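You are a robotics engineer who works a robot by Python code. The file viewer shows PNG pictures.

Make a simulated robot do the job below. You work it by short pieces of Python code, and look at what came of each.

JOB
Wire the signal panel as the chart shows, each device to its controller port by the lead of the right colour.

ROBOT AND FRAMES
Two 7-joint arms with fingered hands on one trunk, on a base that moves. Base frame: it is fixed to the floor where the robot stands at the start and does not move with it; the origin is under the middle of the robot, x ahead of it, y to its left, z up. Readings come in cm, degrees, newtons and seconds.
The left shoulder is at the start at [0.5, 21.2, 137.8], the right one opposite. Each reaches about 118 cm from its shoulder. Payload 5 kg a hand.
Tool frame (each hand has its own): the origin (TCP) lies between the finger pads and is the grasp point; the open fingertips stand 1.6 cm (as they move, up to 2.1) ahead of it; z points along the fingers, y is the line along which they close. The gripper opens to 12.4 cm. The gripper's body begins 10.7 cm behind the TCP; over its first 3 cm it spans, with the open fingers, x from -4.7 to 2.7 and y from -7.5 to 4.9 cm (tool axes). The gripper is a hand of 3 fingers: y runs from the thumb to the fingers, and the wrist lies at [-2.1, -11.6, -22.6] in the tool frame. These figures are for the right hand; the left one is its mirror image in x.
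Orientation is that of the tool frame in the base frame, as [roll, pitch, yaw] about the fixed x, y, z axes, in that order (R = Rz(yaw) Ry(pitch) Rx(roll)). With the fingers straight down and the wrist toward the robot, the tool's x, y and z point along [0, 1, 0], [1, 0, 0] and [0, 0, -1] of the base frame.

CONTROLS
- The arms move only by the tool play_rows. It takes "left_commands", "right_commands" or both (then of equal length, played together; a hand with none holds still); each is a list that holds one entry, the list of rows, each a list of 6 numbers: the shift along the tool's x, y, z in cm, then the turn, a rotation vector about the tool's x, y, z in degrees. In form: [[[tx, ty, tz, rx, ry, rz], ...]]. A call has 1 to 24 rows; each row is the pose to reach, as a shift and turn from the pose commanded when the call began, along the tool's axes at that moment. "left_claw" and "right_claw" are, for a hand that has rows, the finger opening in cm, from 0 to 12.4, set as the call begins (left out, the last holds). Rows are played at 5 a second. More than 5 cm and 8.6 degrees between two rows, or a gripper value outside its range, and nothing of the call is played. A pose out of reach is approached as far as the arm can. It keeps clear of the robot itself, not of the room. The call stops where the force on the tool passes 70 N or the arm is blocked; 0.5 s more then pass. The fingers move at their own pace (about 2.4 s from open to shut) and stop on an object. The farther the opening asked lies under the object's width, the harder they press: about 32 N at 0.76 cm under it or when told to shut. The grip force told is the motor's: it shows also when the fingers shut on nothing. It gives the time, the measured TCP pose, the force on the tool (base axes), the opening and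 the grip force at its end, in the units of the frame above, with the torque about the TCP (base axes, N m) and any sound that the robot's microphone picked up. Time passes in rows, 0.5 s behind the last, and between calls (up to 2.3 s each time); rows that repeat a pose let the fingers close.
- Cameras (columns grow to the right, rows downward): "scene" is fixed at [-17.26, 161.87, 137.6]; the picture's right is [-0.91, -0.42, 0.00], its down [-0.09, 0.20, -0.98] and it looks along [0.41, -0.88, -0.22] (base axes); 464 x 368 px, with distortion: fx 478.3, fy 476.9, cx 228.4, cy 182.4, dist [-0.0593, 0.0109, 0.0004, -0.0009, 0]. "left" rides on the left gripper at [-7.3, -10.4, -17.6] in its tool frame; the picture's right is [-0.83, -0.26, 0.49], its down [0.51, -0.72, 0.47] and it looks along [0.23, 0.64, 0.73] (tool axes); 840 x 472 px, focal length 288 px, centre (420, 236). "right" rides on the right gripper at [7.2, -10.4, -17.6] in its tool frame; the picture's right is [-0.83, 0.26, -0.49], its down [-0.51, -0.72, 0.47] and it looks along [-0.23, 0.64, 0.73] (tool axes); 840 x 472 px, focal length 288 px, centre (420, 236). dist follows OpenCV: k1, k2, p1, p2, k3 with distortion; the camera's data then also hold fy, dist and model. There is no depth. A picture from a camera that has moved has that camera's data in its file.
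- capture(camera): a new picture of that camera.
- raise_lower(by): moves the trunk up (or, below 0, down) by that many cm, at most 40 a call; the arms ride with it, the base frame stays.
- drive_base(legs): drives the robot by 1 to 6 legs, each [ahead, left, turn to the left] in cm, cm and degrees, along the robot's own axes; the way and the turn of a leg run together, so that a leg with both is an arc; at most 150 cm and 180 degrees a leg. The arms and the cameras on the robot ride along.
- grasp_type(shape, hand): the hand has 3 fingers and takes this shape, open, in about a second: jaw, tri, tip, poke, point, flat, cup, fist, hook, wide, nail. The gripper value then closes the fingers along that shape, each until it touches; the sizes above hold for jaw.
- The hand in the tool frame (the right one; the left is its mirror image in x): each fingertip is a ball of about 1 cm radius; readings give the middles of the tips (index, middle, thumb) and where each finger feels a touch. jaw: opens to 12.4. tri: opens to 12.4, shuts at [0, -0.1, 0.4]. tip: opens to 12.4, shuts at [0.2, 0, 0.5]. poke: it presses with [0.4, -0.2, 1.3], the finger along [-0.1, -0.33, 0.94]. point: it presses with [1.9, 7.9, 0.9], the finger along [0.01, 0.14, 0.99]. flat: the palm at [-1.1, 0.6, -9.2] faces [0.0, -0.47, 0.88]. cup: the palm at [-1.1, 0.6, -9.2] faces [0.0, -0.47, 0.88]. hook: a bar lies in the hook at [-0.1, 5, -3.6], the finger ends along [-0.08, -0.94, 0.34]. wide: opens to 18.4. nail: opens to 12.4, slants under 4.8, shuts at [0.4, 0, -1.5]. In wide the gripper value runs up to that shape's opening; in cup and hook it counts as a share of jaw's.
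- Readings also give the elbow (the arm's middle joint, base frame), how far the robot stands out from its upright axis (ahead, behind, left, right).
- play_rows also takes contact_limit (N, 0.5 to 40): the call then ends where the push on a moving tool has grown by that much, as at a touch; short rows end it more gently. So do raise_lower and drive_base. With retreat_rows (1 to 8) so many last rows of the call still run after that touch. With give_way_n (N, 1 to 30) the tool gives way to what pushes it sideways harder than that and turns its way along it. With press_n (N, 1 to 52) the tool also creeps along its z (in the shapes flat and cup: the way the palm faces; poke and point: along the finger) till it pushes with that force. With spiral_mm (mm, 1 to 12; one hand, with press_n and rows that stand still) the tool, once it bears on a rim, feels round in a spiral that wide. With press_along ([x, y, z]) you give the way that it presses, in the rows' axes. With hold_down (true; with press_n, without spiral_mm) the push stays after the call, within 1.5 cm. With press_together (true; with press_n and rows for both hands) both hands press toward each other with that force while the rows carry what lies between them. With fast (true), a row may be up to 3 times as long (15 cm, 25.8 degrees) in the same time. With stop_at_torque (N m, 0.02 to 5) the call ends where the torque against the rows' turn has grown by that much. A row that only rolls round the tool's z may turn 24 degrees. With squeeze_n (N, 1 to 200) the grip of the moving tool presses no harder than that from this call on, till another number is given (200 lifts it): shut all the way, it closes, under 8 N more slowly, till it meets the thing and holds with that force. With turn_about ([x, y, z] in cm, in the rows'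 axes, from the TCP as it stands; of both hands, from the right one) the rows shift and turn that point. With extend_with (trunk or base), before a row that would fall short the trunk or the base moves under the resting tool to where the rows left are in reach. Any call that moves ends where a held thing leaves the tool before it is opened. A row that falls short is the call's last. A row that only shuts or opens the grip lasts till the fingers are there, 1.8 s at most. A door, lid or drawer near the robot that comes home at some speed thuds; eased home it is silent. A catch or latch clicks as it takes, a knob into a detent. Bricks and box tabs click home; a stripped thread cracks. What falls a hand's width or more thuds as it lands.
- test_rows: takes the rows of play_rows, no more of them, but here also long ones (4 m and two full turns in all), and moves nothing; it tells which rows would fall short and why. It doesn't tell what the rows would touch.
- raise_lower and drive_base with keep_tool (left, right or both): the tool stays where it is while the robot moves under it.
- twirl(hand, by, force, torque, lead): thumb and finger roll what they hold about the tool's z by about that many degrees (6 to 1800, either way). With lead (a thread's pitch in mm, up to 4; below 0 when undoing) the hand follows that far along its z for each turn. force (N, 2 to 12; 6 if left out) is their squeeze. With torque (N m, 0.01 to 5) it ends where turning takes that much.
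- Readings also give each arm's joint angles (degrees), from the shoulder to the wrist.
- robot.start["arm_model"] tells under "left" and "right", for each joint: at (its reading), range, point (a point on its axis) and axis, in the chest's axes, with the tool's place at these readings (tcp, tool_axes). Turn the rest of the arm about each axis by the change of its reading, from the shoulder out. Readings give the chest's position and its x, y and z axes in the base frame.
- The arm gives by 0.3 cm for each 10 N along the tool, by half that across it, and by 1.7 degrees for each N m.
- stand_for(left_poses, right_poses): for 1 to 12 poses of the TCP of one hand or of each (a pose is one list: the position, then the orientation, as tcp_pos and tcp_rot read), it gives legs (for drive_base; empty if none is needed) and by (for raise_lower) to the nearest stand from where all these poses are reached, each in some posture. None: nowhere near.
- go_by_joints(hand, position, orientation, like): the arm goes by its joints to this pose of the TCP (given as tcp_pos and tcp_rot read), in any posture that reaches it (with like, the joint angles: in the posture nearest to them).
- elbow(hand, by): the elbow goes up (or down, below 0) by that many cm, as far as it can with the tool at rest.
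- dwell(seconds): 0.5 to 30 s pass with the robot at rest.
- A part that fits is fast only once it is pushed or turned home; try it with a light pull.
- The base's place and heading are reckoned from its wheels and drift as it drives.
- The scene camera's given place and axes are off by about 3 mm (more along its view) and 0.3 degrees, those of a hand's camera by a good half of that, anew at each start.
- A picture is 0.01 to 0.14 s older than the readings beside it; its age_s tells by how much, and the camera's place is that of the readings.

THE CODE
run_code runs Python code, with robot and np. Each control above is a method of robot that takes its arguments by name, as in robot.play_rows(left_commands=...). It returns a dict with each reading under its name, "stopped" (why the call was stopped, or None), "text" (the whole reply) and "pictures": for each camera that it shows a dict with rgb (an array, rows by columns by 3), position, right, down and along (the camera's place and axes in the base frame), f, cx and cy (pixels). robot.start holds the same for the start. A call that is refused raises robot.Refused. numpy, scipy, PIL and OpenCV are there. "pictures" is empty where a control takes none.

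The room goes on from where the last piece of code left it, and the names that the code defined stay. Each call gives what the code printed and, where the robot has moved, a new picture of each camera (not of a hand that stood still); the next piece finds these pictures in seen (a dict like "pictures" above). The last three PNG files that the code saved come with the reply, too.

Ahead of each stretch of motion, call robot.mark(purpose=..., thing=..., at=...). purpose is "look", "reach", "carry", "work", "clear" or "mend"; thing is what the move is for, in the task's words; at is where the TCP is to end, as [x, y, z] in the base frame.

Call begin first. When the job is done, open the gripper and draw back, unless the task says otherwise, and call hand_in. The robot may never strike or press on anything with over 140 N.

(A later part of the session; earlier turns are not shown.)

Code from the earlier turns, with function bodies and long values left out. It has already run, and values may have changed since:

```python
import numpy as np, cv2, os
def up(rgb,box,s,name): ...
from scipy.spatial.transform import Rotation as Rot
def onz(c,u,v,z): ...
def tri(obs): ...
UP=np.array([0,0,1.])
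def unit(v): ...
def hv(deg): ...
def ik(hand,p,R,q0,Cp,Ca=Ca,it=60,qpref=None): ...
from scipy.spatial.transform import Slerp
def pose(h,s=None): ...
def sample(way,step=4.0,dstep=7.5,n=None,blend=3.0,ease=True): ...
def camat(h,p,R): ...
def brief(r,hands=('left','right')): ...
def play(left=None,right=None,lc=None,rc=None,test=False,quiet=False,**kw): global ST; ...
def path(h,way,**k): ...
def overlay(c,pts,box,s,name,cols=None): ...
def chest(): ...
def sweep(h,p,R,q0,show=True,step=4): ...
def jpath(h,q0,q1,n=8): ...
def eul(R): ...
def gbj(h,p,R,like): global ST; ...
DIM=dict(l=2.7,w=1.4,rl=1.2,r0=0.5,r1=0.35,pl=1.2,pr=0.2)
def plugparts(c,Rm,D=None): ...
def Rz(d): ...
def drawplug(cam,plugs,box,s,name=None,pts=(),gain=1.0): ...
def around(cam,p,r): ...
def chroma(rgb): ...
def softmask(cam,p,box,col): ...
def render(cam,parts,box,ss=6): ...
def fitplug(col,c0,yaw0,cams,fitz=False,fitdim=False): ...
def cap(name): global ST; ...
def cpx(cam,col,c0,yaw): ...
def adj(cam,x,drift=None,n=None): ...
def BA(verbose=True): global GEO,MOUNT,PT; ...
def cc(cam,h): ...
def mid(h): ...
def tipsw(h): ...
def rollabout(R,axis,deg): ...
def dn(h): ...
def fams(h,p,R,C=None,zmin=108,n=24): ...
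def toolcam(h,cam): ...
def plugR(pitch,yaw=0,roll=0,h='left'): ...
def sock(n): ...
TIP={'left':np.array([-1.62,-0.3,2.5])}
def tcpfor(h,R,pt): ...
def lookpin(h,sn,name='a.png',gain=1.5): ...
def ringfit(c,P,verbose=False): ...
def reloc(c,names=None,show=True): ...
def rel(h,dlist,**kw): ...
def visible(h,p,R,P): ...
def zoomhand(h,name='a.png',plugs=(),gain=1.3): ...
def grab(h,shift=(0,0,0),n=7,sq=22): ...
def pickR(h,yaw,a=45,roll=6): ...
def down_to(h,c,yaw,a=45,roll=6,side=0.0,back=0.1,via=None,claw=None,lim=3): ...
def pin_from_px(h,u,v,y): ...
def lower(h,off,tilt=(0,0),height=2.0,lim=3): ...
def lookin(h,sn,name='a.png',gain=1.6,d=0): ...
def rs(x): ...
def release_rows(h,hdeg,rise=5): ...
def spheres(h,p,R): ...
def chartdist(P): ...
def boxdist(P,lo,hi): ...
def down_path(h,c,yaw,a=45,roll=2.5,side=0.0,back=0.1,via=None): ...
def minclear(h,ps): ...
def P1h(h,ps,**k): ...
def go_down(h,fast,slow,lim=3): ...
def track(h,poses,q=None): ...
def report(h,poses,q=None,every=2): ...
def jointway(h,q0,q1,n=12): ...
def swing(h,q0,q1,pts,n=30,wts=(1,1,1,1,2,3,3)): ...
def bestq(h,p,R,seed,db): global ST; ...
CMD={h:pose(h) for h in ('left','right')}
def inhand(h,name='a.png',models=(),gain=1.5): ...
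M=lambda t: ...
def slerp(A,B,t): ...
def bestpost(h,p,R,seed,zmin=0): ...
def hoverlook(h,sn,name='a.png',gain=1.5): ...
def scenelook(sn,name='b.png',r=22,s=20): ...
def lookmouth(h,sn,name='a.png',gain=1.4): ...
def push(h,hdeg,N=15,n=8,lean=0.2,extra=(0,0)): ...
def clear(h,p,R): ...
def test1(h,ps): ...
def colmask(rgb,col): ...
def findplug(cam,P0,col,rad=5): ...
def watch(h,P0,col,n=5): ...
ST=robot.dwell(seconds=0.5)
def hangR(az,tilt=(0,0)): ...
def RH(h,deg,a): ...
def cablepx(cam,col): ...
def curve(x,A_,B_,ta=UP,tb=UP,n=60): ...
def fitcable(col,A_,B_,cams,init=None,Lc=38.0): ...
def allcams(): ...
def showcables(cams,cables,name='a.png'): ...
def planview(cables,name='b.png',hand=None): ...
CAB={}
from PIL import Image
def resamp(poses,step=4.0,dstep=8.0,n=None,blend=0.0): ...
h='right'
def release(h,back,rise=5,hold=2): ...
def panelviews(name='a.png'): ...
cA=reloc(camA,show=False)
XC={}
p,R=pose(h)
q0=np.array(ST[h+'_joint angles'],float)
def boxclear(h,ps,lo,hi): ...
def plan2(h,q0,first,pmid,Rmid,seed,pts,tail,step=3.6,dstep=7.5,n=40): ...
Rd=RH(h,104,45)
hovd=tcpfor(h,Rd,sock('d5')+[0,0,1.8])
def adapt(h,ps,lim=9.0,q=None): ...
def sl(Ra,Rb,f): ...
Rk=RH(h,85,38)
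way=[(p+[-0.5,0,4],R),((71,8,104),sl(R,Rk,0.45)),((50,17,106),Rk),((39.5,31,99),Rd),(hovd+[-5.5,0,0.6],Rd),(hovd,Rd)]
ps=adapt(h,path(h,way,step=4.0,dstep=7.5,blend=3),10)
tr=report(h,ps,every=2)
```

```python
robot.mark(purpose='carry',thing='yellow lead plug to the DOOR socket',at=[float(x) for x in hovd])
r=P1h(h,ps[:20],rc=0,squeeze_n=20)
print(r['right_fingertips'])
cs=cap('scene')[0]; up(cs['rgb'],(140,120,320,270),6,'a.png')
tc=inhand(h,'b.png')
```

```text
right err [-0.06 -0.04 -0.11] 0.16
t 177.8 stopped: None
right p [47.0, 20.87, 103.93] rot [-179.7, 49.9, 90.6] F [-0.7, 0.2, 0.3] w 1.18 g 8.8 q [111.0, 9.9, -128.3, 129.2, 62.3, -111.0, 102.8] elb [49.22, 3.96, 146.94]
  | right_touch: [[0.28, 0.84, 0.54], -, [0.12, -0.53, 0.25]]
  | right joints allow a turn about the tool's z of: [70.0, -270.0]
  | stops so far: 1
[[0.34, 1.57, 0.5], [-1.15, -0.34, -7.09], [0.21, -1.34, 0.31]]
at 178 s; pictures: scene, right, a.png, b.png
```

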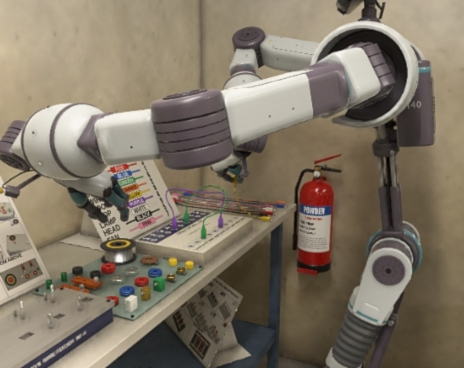

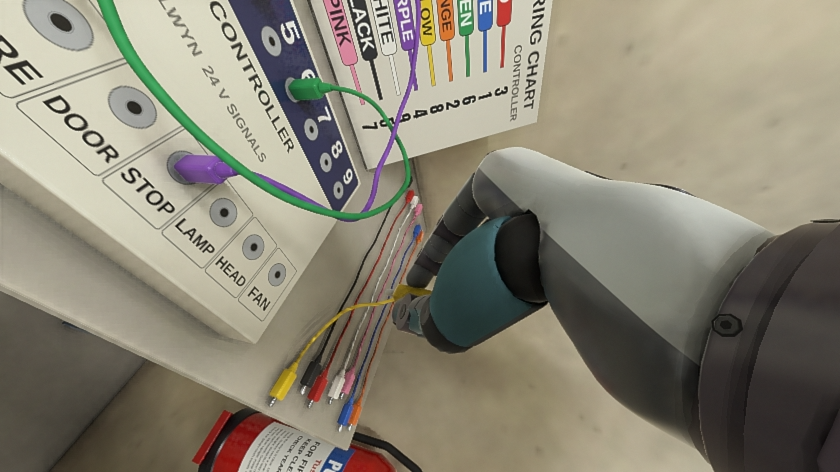

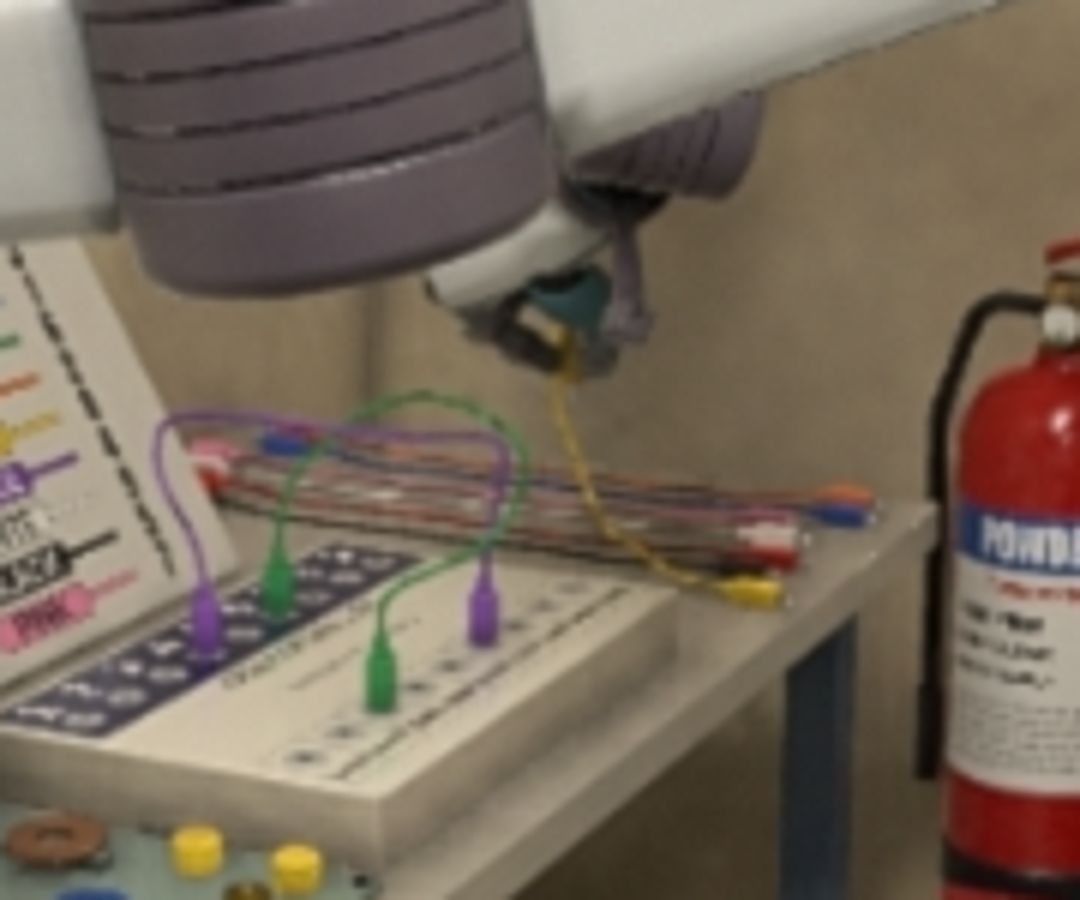

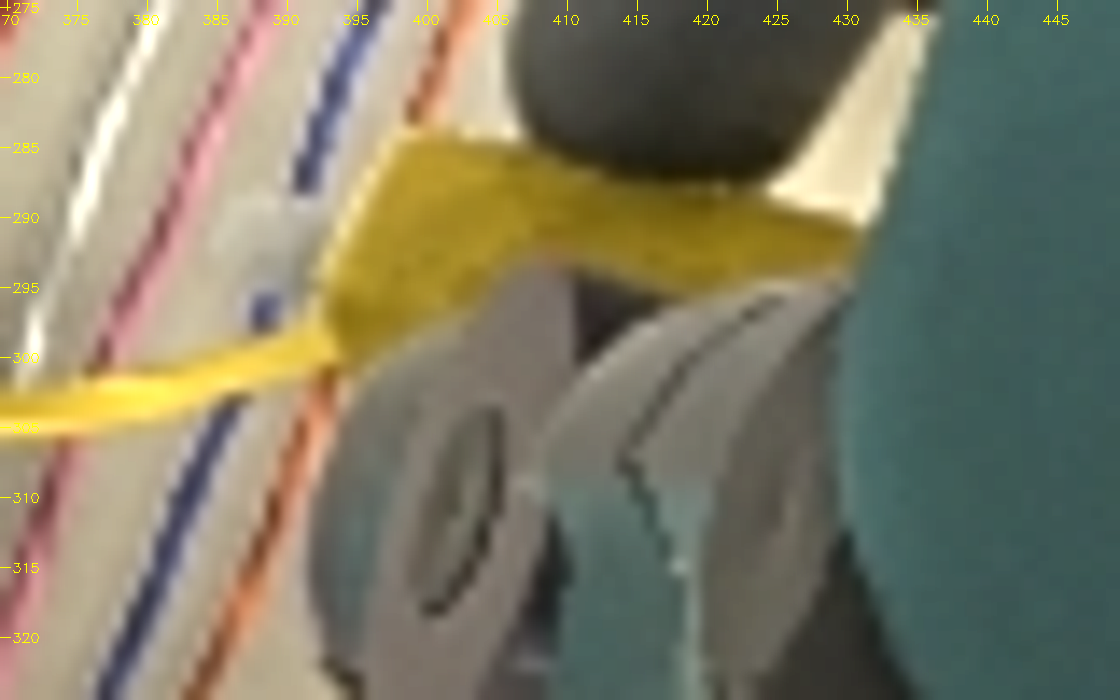

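```python
cR=reloc(cc(cap('right')[0],'right'),show=True); cS=cc(cs,'scene')
init={'green':np.array([(47,39,96.5),(46,35,97),(45.5,31,99),(47.5,28.5,102),(52,28,103.3),(56.5,28.5,102),(59.5,30,98.5)]).ravel(),
      'purple':np.array([(47.5,29,97.5),(48.5,26,100),(52.5,27,100),(57,28.5,100.5),(61,31,101),(63,35,101),(61.5,38,98)]).ravel()}
for col,a_,b_ in (('purple','d6','c4'),('green','d3','c6')):
    CAB[col],XC[col],cost=fitcable(col,sock(a_)+[0,0,4],sock(b_)+[0,0,4],[cR,cS,cA],init=init[col]); print(col,cost)
showcables([cR,cS,cA],CAB,'a.png'); planview(CAB,'b.png')
```

```text
reloc [('c5', [0.0, -0.38]), ('c7', [0.01, -0.42]), ('c8', [0.02, -0.45]), ('c9', [0.01, -0.46]), ('d5', [-0.06, -0.38]), ('d7', [-0.08, -0.41]), ('d8', [-0.07, -0.44]), ('d9', [-0.07, -0.46])] [ 0.13  0.34 -0.09  0.03  0.02  0.02] 0.13252941370058124
purple 57.39084758642501
green 78.02828562648571
at 180 s; pictures: a.png, b.png
```

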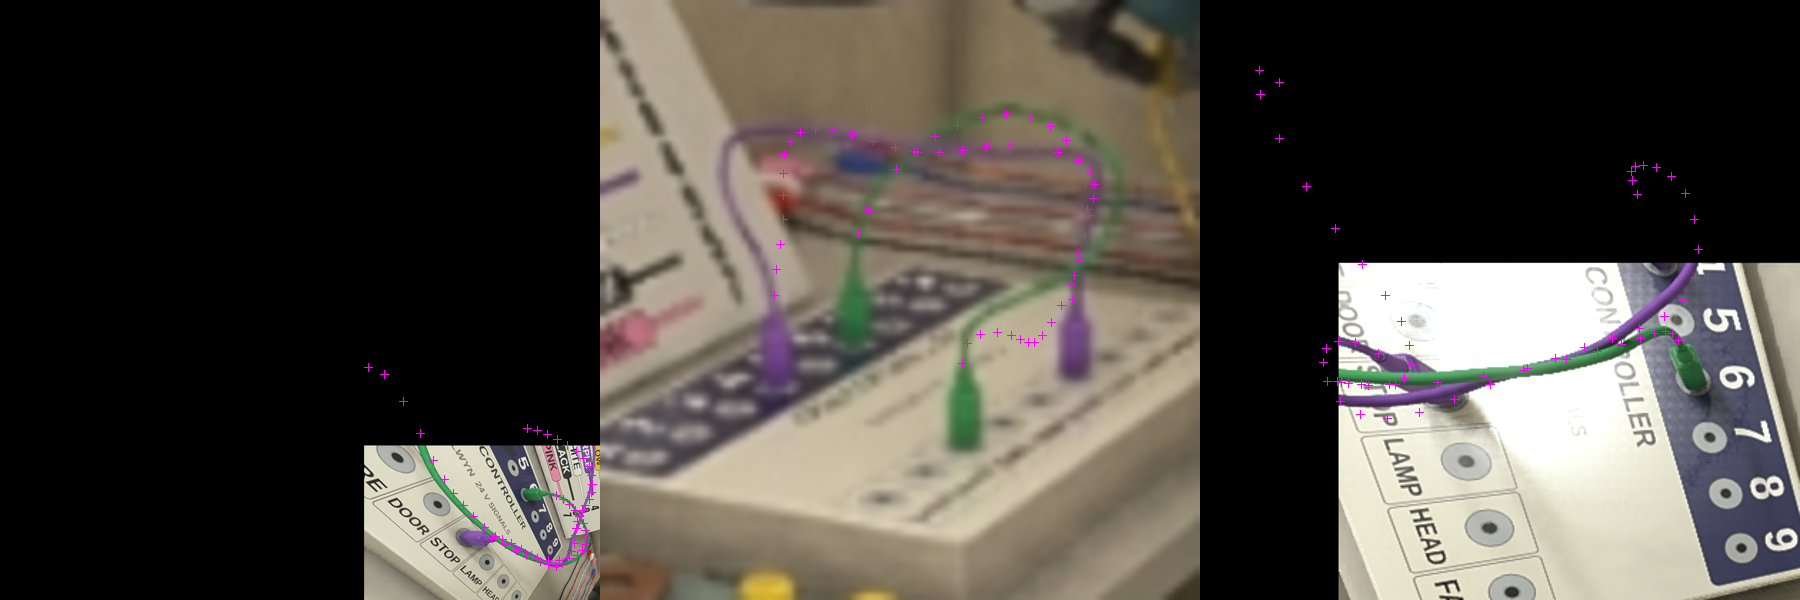

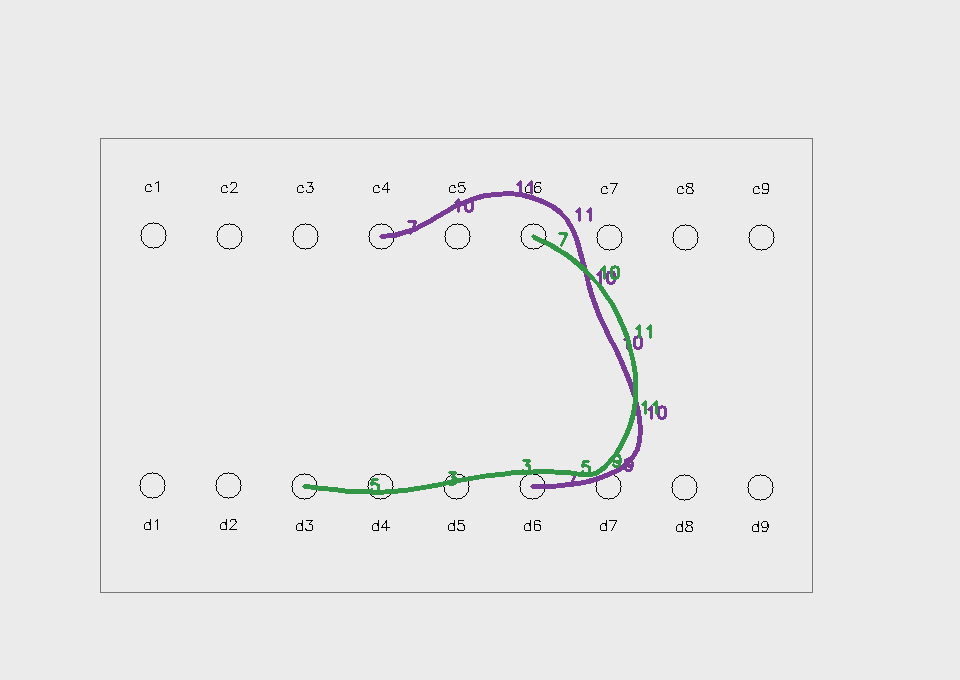

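```python
hovd=hovd+[-0.05,-0.3,0]
ps2=path(h,[((40.5,30,98.5),Rd),(hovd+[-5.5,0,0.3],Rd),(hovd,Rd)],step=3.0,blend=2.5)
tr=track(h,ps2); print([t['ok'] for t in tr],test1(h,ps2))
r=P1h(h,ps2)
cam,c=hoverlook(h,'d5','a.png'); cs,b=scenelook('d5','b.png',r=40,s=12)
```

```text
[True, True, True, True, True, True, True, True, True] every row is in reach
right err [ 0.13 -0.23 -0.08] 0.3
t 181.9 stopped: None
right p [47.67, 35.38, 94.58] rot [-179.8, 45.1, 103.9] F [-1.0, 0.4, 0.1] w 1.0 g 9.0 q [95.6, -0.2, -124.0, 116.8, 46.7, -110.9, 94.4] elb [50.07, 12.41, 134.58]
  | right_touch: [[0.26, 0.82, 0.51], -, [0.04, -0.65, 0.31]]
  | right joints allow a turn about the tool's z of: [60.0, -230.0]
  | stops so far: 1
reloc [('c1', [-0.25, -0.29]), ('c2', [-0.25, -0.28]), ('c3', [-0.23, -0.29]), ('d1', [-0.25, -0.31]), ('d2', [-0.24, -0.3]), ('d4', [-0.23, -0.3]), ('d5', [-0.24, -0.32]), ('d7', [-0.24, -0.29]), ('d8', [-0.21, -0.3]), ('d9', [-0.21, -0.31])] [ 0.24  0.32 -0.    0.01 -0.01 -0.06] 0.18609980783276117
at 182 s; pictures: scene, right, a.png, b.png
```

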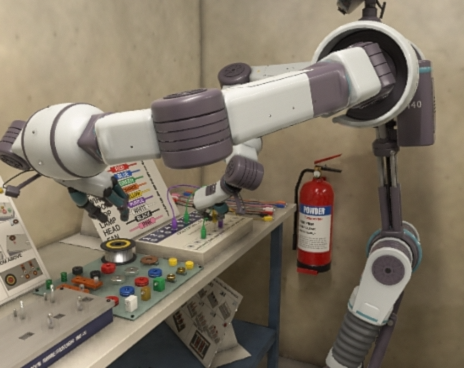

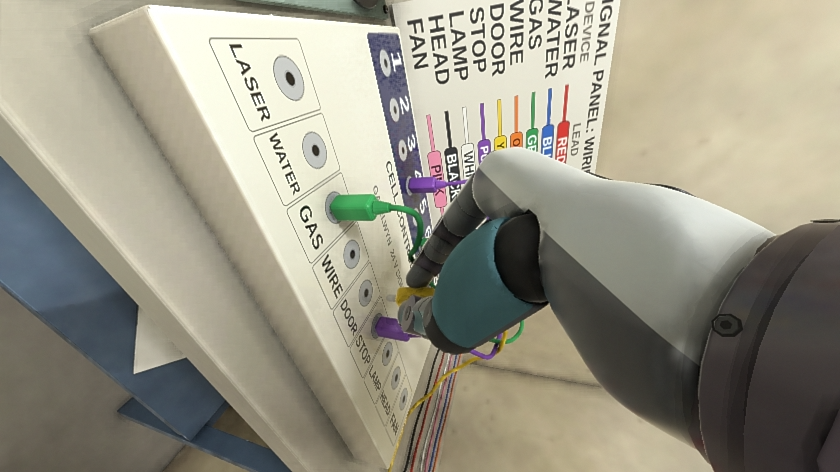

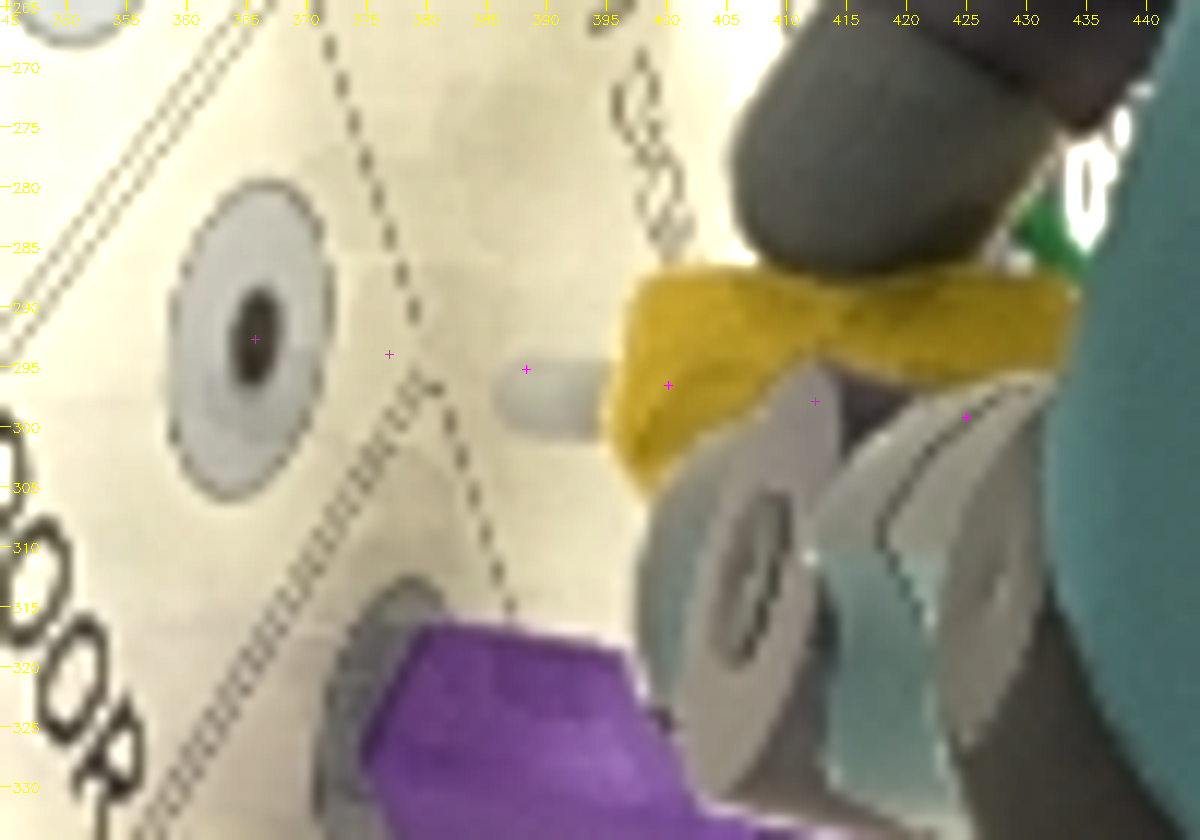

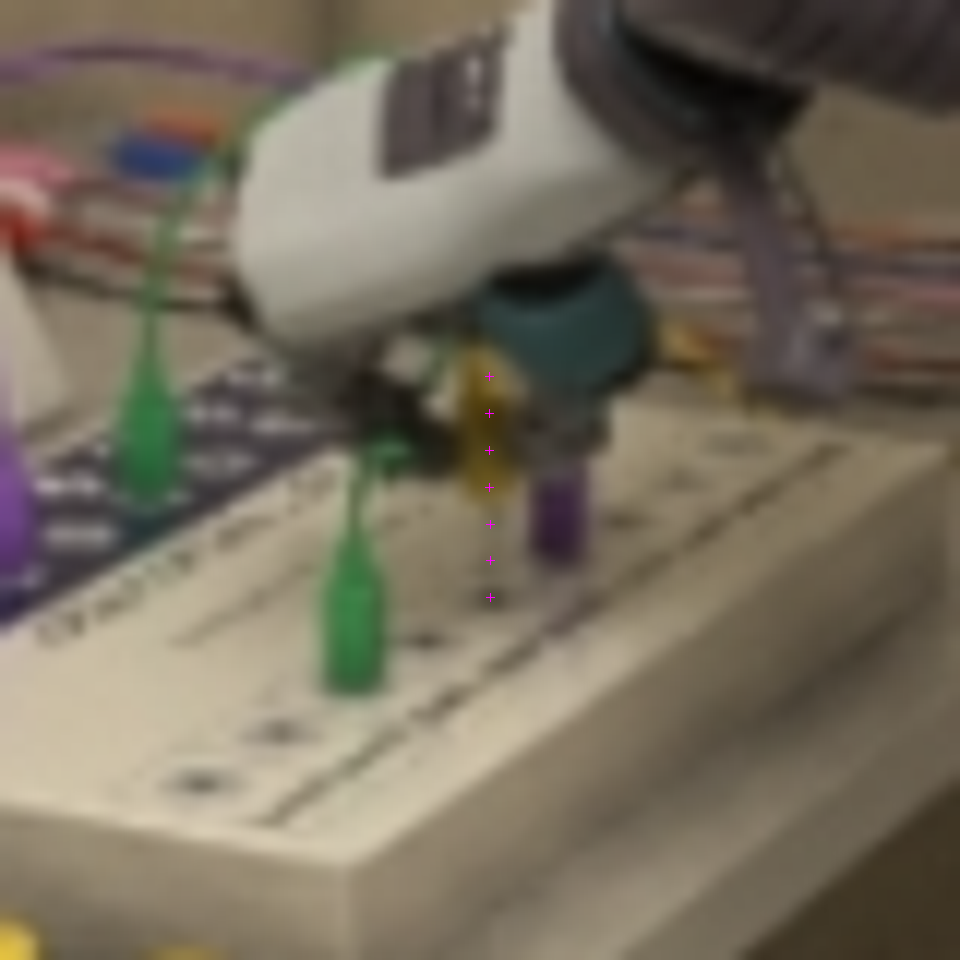

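```python
def sc(b,s,u,v): return b[0]+(u+0.5)/s-0.5,b[1]+(v+0.5)/s-0.5
P,e=tri([(c,385.9,297.8),(cs,*sc(b,12,490,531))]); print(P-sock('d5'),e)
for z in (1.7,1.8,1.9): print(z,onz(c,385.9,297.8,90+z)-sock('d5'))
def plugat(tip,tilt,R):
    d=unit(np.array([np.tan(np.radians(tilt[0])),np.tan(np.radians(tilt[1])),1.])); y=R[:,1]-d*(R[:,1]@d); y=unit(y)
    return np.array(tip)+d*(0.8+DIM['l']/2),np.column_stack([-d,y,np.cross(-d,y)])
p,R=pose(h)
ims=[drawplug(c,[plugat(P,t,R)],(375,275,445,320),8,None,gain=1.3) for t in ((0,0),(3,2),(5,3),(2,5))]
Image.fromarray(np.vstack([np.hstack(ims[:2]),np.hstack(ims[2:])])).save('a.png')
```

```text
[ 0.24 -0.54  1.58] [0.04, 0.04]
1.7 [ 0.01 -0.31  1.7 ]
1.8 [-0.13 -0.16  1.8 ]
1.9 [-0.27 -0.02  1.9 ]
at 182 s; pictures: a.png
```

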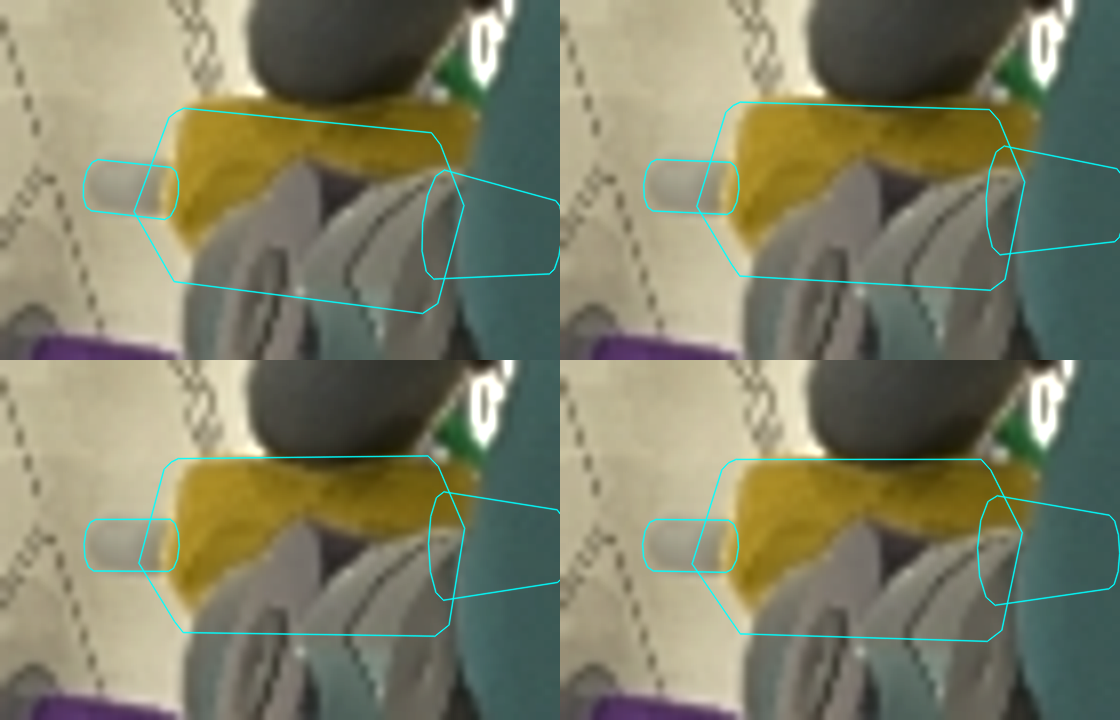

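```python
robot.mark(purpose='work',thing='yellow lead plug into the DOOR socket',at=[47.6,35.7,92.2])
CMD[h]=(pose(h)[0],CMD[h][1])
r=lower(h,(0.08,-0.38),(4,2),1.65)
c2=lookmouth(h,'d5','a.png',gain=1.2)
```

```text
right err [-0.05  0.21  0.59] 0.38
t 184.8 stopped: stopped in row 9 (right hand): the force on the tool changed by as much as was asked; the commanded pose now lies on the row's line, as far along as the tool got
right p [47.34, 35.87, 92.53] rot [174.0, 43.5, 99.7] F [-0.5, 0.3, -0.2] w 0.93 g 16.0 q [93.9, -1.6, -126.6, 116.3, 42.8, -111.8, 99.2] elb [50.01, 13.7, 133.07]
  | right_touch: [[0.24, 0.81, 0.5], -, [-0.08, -0.5, 0.33]]
  | right joints allow a turn about the tool's z of: [50.0, -240.0]
  | stops so far: 1
  | stopped in row 9 (right hand): the force on the tool changed by as much as was asked; the commanded pose now lies on the row's line, as far along as the tool got
sank 2.0614860116611737
at 185 s; pictures: scene, right, a.png
```

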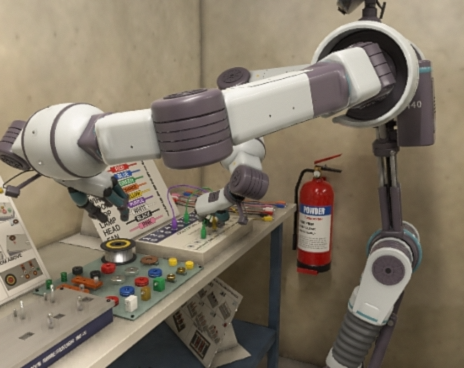

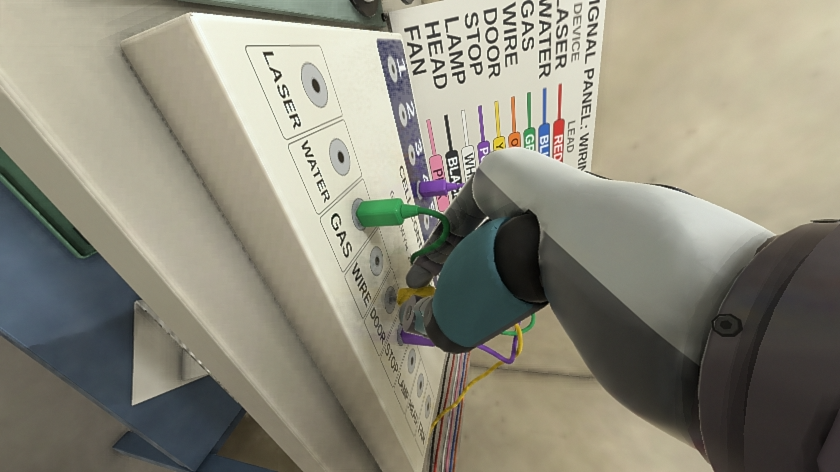

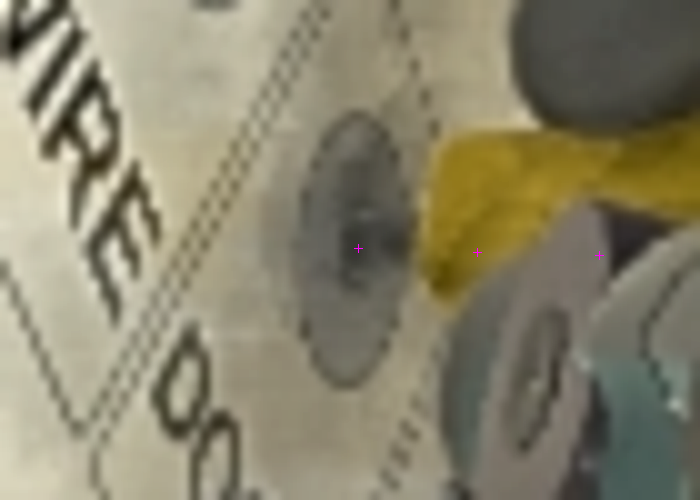

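```python
r=push(h,104,N=17,lean=0.45,n=7,extra=(-0.05,0))
c2=lookin(h,'d5','a.png',gain=1.2,d=0.0)
```

```text
right err [-0.12  0.32 -0.41] 0.33
t 186.3 stopped: None
right p [47.28, 35.75, 92.12] rot [173.7, 43.6, 99.5] F [0.7, 4.7, 15.5] w 0.95 g 19.8 q [93.5, -1.5, -127.0, 116.1, 42.1, -111.8, 99.4] elb [50.0, 13.73, 132.6]
  | left_mean force: [0.09, -0.07, 0.22]
  | right_mean force: [0.55, 4.23, 13.94]
  | right_touch: [[0.15, 0.96, 0.45], -, [-0.15, -0.54, 0.28]]
  | right joints allow a turn about the tool's z of: [50.0, -240.0]
  | stops so far: 1
no snap [[0.34, 1.57, 0.5], [-1.15, -0.34, -7.09], [-0.4, -1.22, 0.14]]
at 186 s; pictures: scene, right, a.png
```

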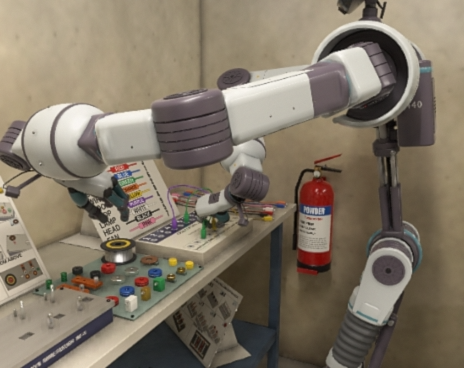

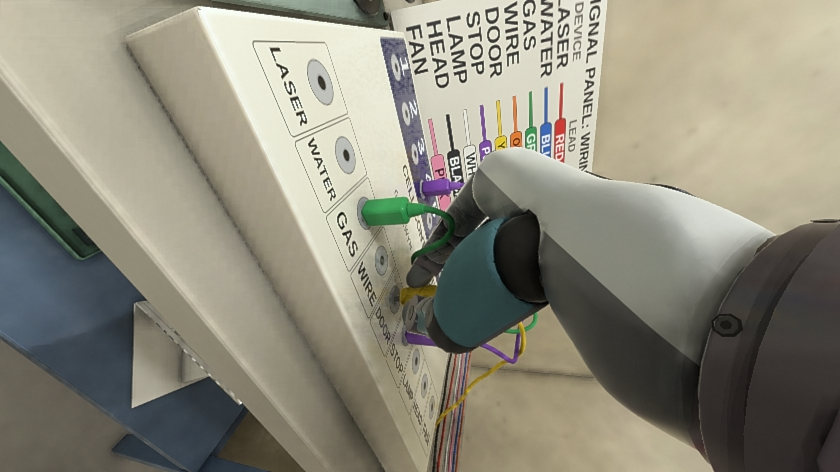

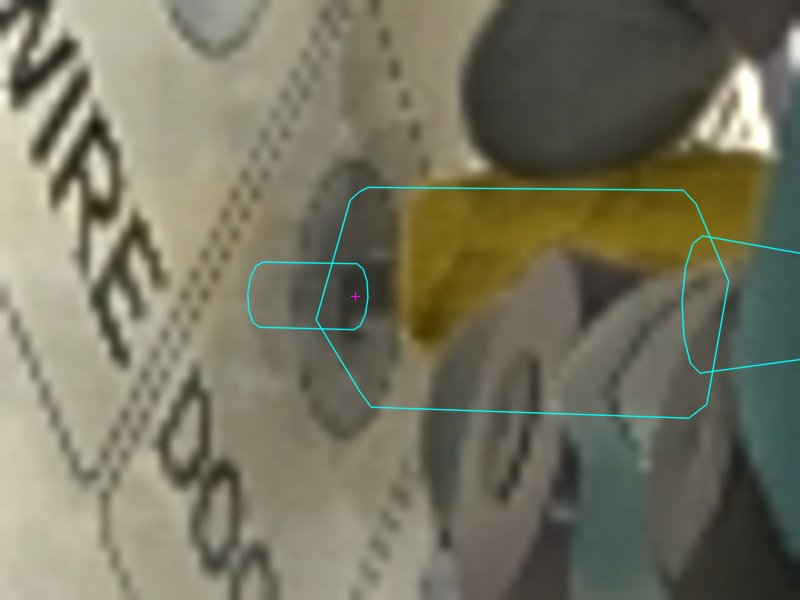

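```python
def scenezoom(sn,name='b.png',r=14,s=30,n=4,gain=1.4,tilts=()):
    ims=[np.asarray(cap('scene')[0]['rgb']).astype(float) for _ in range(n-1)]; cs=cc(cap('scene')[0],'scene'); cs=dict(cs); cs['rgb']=np.clip(np.mean(ims+[np.asarray(cs['rgb']).astype(float)],0)*gain,0,255).astype(np.uint8)
    b=around(cs,sock(sn)+[0,0,2],r); overlay(cs,[sock(sn)+[0,0,z] for z in range(6)],b,s,name); return cs,b
cs,b=scenezoom('d5'); print(np.array(tipsw(h))-sock('d5'), c2['position']-cc(cap(h)[0],h)['position'])
```

```text
[[ 1.2   0.87  1.65]
 [-2.15  4.35  7.99]
 [-1.5  -0.08  2.2 ]] [0.07 0.27 0.04]
at 186 s; pictures: b.png
```

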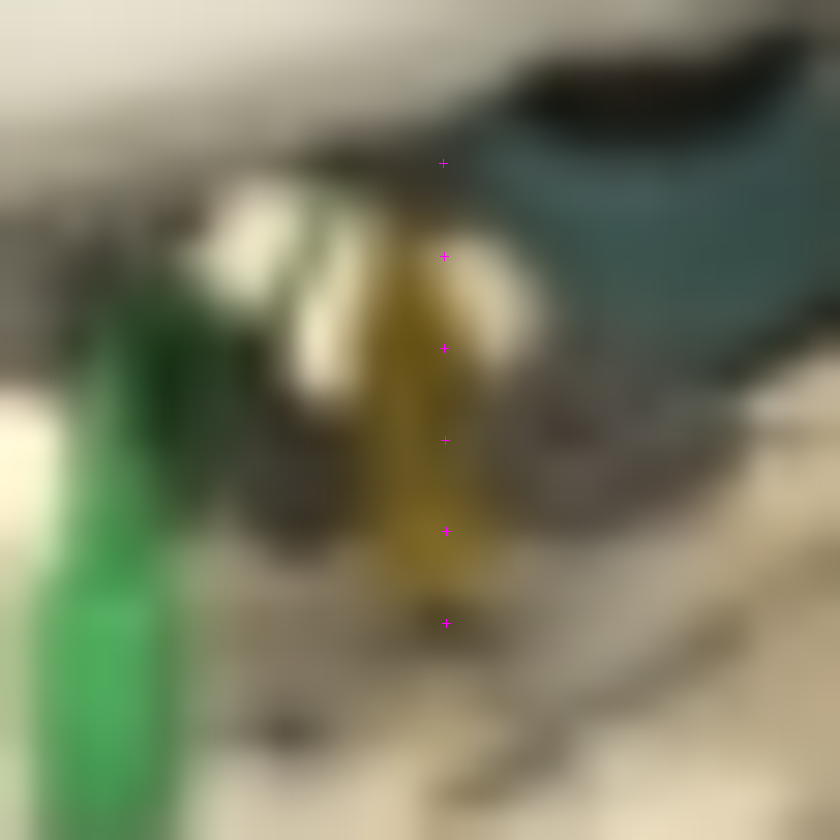

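```python
r=push(h,104,N=18,lean=0.4,n=6,extra=(-0.25,0))
c2=lookin(h,'d5','a.png',gain=1.2,d=0.0)
```

```text
right err [ 0.06  0.22 -0.04] 0.26
t 187.7 stopped: None
right p [47.19, 35.58, 92.08] rot [173.4, 43.5, 99.4] F [2.3, 7.6, 16.2] w 0.95 g 20.2 q [93.4, -1.3, -127.1, 116.4, 41.7, -111.9, 99.6] elb [49.93, 13.41, 132.6]
  | left_mean force: [0.05, -0.08, -0.12]
  | right_mean force: [1.99, 7.91, 16.45]
  | right_touch: [[0.03, 0.91, 0.47], -, [-0.2, -0.39, 0.34]]
  | right joints allow a turn about the tool's z of: [50.0, -240.0]
  | stops so far: 1
no snap [[0.23, 1.5, 0.53], [-1.15, -0.34, -7.09], [-0.4, -1.22, 0.14]]
at 188 s; pictures: scene, a.png
```

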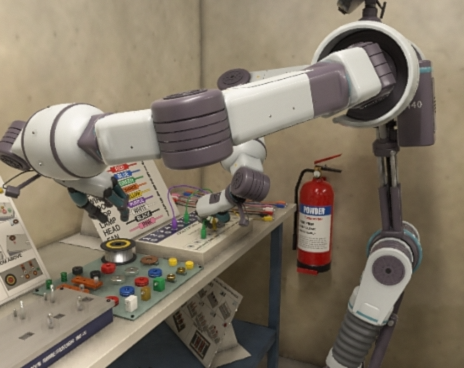

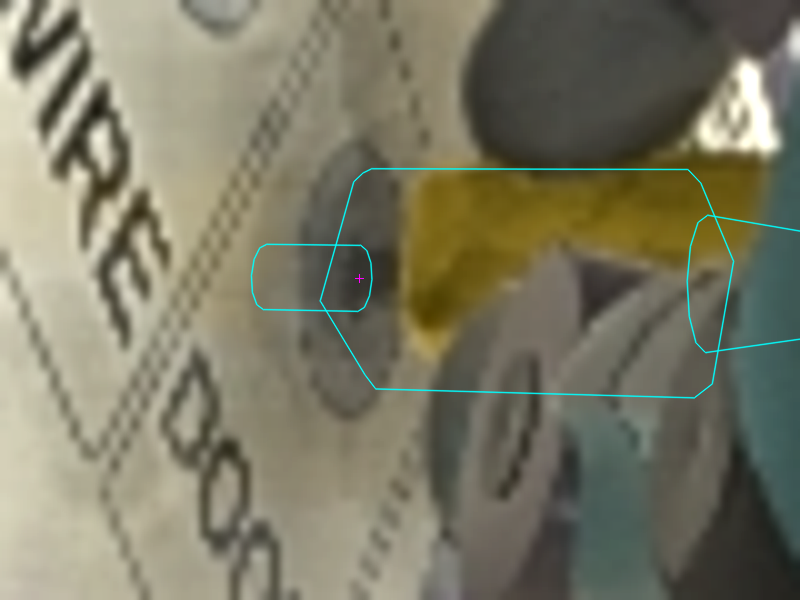

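```python
cs,b=scenezoom('d5'); print(np.array(tipsw(h))-sock('d5'), c2['position']-cc(cap(h)[0],h)['position'])
ims=[np.asarray(cap(h)[0]['rgb']).astype(float) for _ in range(5)]
m=np.clip(np.mean(ims,0)*1.7,0,255).astype(np.uint8); up(m,(340,190,480,350),7,'a.png')
print(DIM, c2['position']-sock('d5'))
```

```text
[[ 1.06  0.59  1.67]
 [-2.27  4.16  7.95]
 [-1.58 -0.26  2.15]] [ 0.06  0.3  -0.02]
{'l': 2.8, 'w': 1.3, 'rl': 1.1, 'r0': 0.5, 'r1': 0.33, 'pl': 0.8, 'pr': 0.25} [-15.09  14.67   8.99]
at 188 s; pictures: b.png, a.png
```

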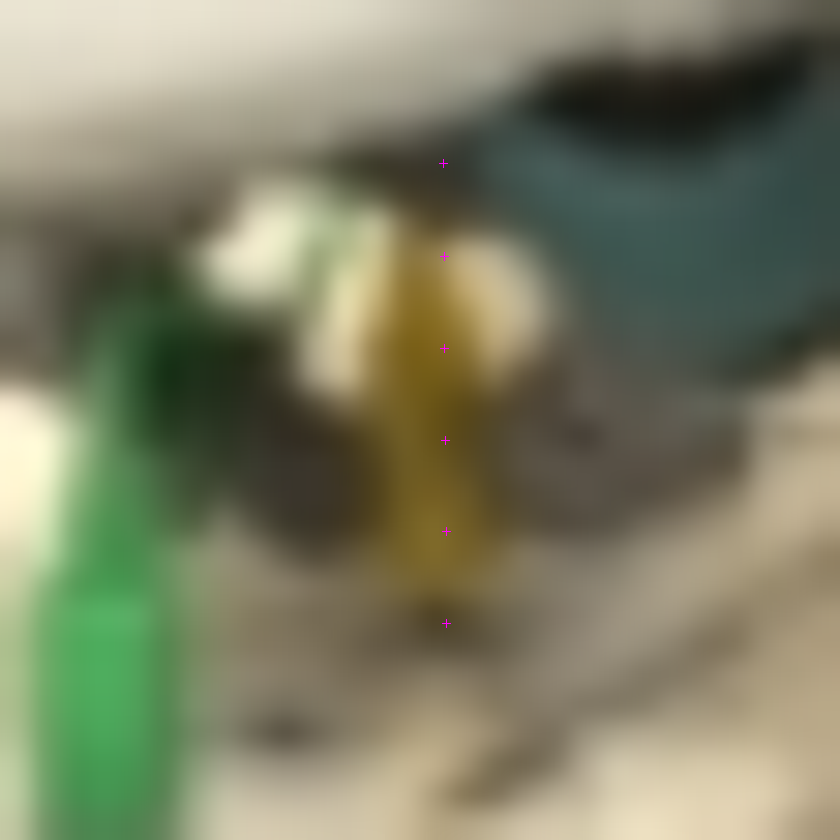

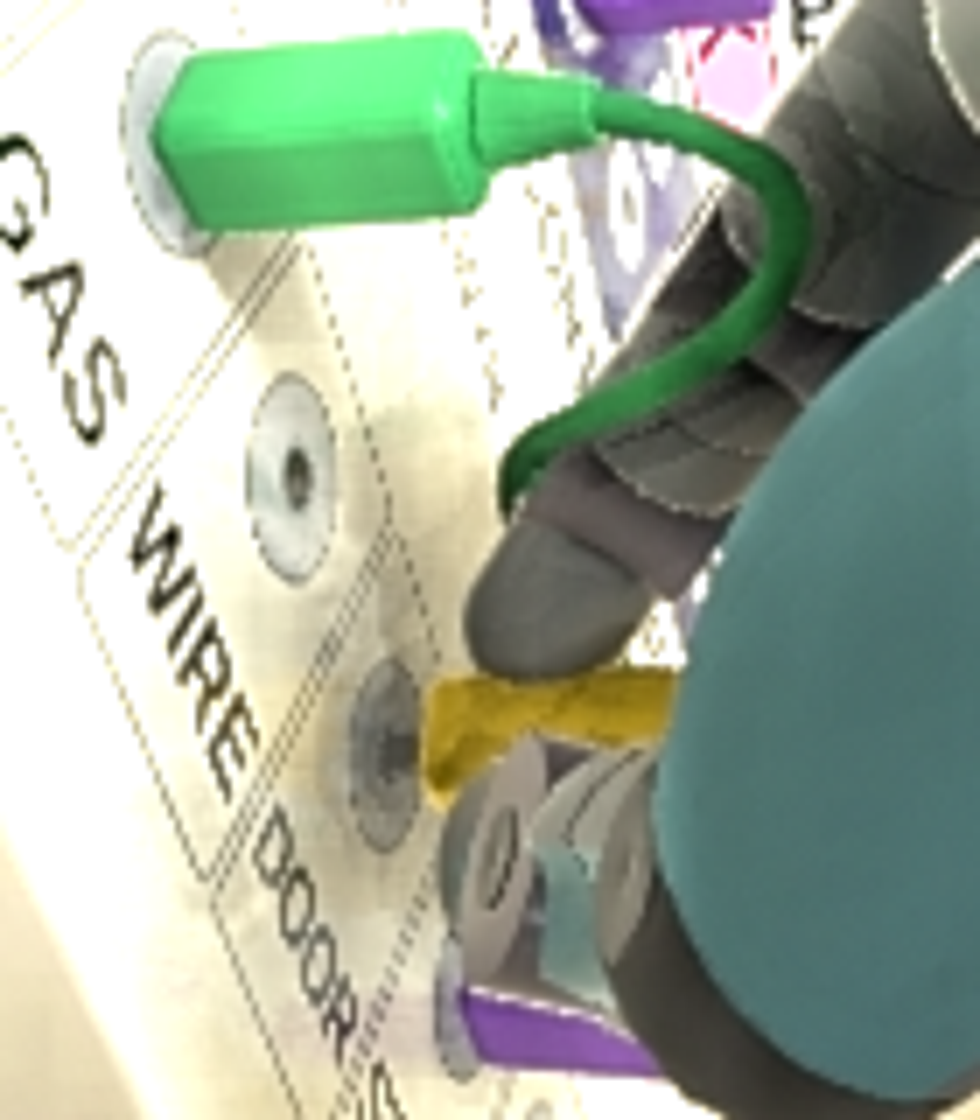

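```python
def rock(h,hdeg,ang_,shift=(0,0),N=18,n=7,side=0.0,k=3):
    """turn the hand about the pinch point (ang_>0: hand more upright), keep pressing"""
    p,R=CMD[h]; t=np.array(ST[h+'_fingertips']); m=(t[0]+t[2])/2; M=p+R@m
    ax=np.cross(hv(hdeg),UP); ps=[]
    for i in range(1,n+1):
        f=min(i/k,1); R2=Rot.from_rotvec(np.radians(ang_*f)*ax+np.radians(side*f)*hv(hdeg)).as_matrix()@R
        ps.append((M+np.r_[shift,0]*f-R2@m,R2))
    r=P1h(h,ps,press_n=N,press_along=[float(x) for x in R.T@-UP]); print('SNAP' if 'snap' in r['text'] else 'no snap',r[h+'_fingertips']); return r
print(Rot.from_rotvec(np.radians(10)*np.cross(hv(104),UP)).as_matrix()@hv(104))
r=rock(h,102,10,shift=(0.03,0.1),N=18)
c2=lookin(h,'d5','a.png',gain=1.4,d=0.0)
```

```text
[-0.24  0.96  0.17]
right err [-0.02 -0.15 -0.07] 0.35
t 189.3 stopped: None
right p [47.21, 35.5, 92.06] rot [173.6, 33.7, 99.5] F [-0.7, 4.4, 19.1] w 0.94 g 20.2 q [93.6, 4.1, -125.3, 120.5, 37.5, -106.4, 103.0] elb [50.11, 8.95, 132.59]
  | left_mean force: [-0.12, 0.14, -0.21]
  | right_mean force: [-0.6, 4.33, 19.42]
  | right_touch: [[0.16, 0.87, 0.49], -, [-0.25, -0.42, 0.22]]
  | right joints allow a turn about the tool's z of: [60.0, -270.0]
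  | stops so far: 1
no snap [[0.23, 1.5, 0.53], [-1.15, -0.34, -7.09], [-0.45, -1.17, 0.2]]
at 189 s; pictures: scene, right, a.png
```

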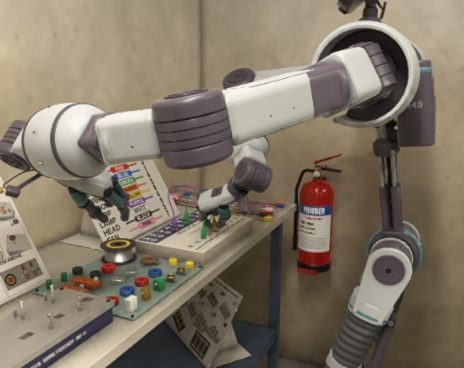

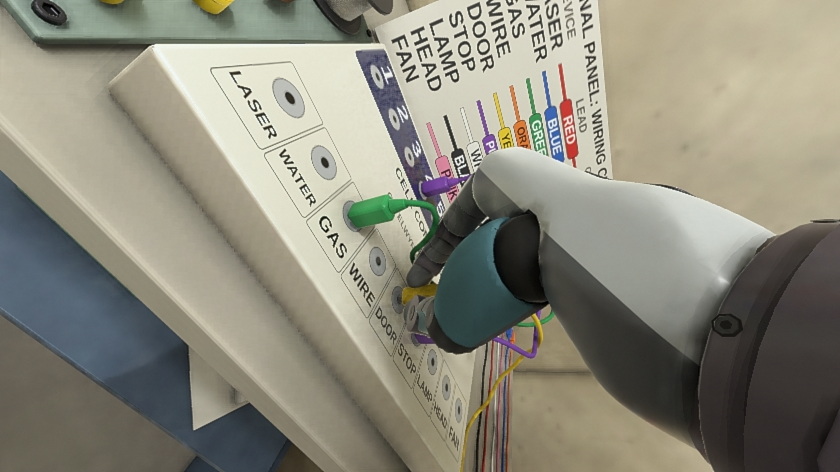

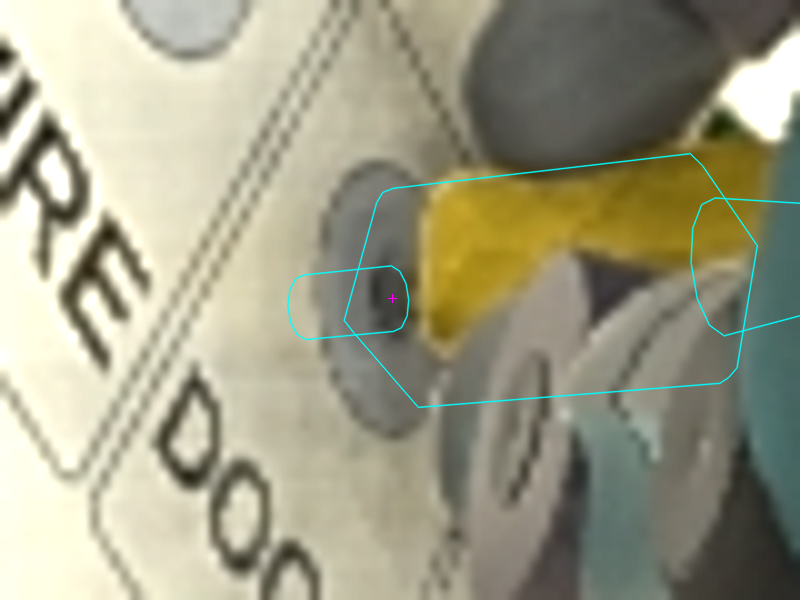

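```python
ims=[np.asarray(cap(h)[0]['rgb']).astype(float) for _ in range(8)]
m=np.clip((np.mean(ims,0)-15)*2.0,0,255).astype(np.uint8); up(m,(385,280,425,320),22,'a.png')
print(ST['text']); cs,b=scenezoom('d5'); print(np.array(tipsw(h))-sock('d5'), c2['position']-cc(cap(h)[0],h)['position'])
```

```text
time_s: 189.3
left_tcp_pos: [52.04, 77.95, 105.76]
left_tcp_rot: [168.6, -33.6, -72.8]
left_wrist_force: [0.6, -0.6, -0.5]
left_mean force: [-0.12, 0.14, -0.21]
left_torque: [0.03, 0.0, 0.01]
left_gripper_width: 3.49
left_finger_force: 0.0
left_shape: tip
left_fingertips: [[-0.12, 2.58, 0.49], [1.27, -0.41, -5.66], [-0.02, -2.65, 0.31]]
left_joint angles: [68.8, 69.6, -69.0, 80.9, 129.3, -114.8, -159.7]
left_elbow: [20.89, 95.69, 129.42]
right_tcp_pos: [47.21, 35.5, 92.06]
right_tcp_rot: [173.6, 33.7, 99.5]
right_wrist_force: [-0.7, 4.4, 19.1]
right_mean force: [-0.6, 4.33, 19.42]
right_torque: [-0.07, -0.11, 0.01]
right_gripper_width: 0.94
right_finger_force: 20.2
right_shape: tip
right_fingertips: [[0.23, 1.5, 0.53], [-1.15, -0.34, -7.09], [-0.45, -1.17, 0.2]]
right_touch: [[0.16, 0.87, 0.49], -, [-0.25, -0.42, 0.22]]
right_joint angles: [93.6, 4.1, -125.3, 120.5, 37.5, -106.4, 103.0]
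right_elbow: [50.11, 8.95, 132.59]
right joints allow a turn about the tool's z of: [60.0, -270.0]
trunk travel left (down, up): [-56.2, 0.1]
robot x, y, heading: [2.0, 30.98, -0.3]
stands out: [67.6, 26.0, 75.4, 31.0]
chest position: [0.38, 30.83, 137.95]
chest axes: [[0.9924, -0.0047, -0.1228], [0.0047, 1.0, -0.0002], [0.1228, -0.0004, 0.9924]]
stops so far: 1
[[ 1.07  0.58  1.64]
 [-2.06  3.04  8.53]
 [-1.5  -0.4   2.04]] [ 0.05  0.29 -0.05]
at 189 s; pictures: a.png, b.png
```

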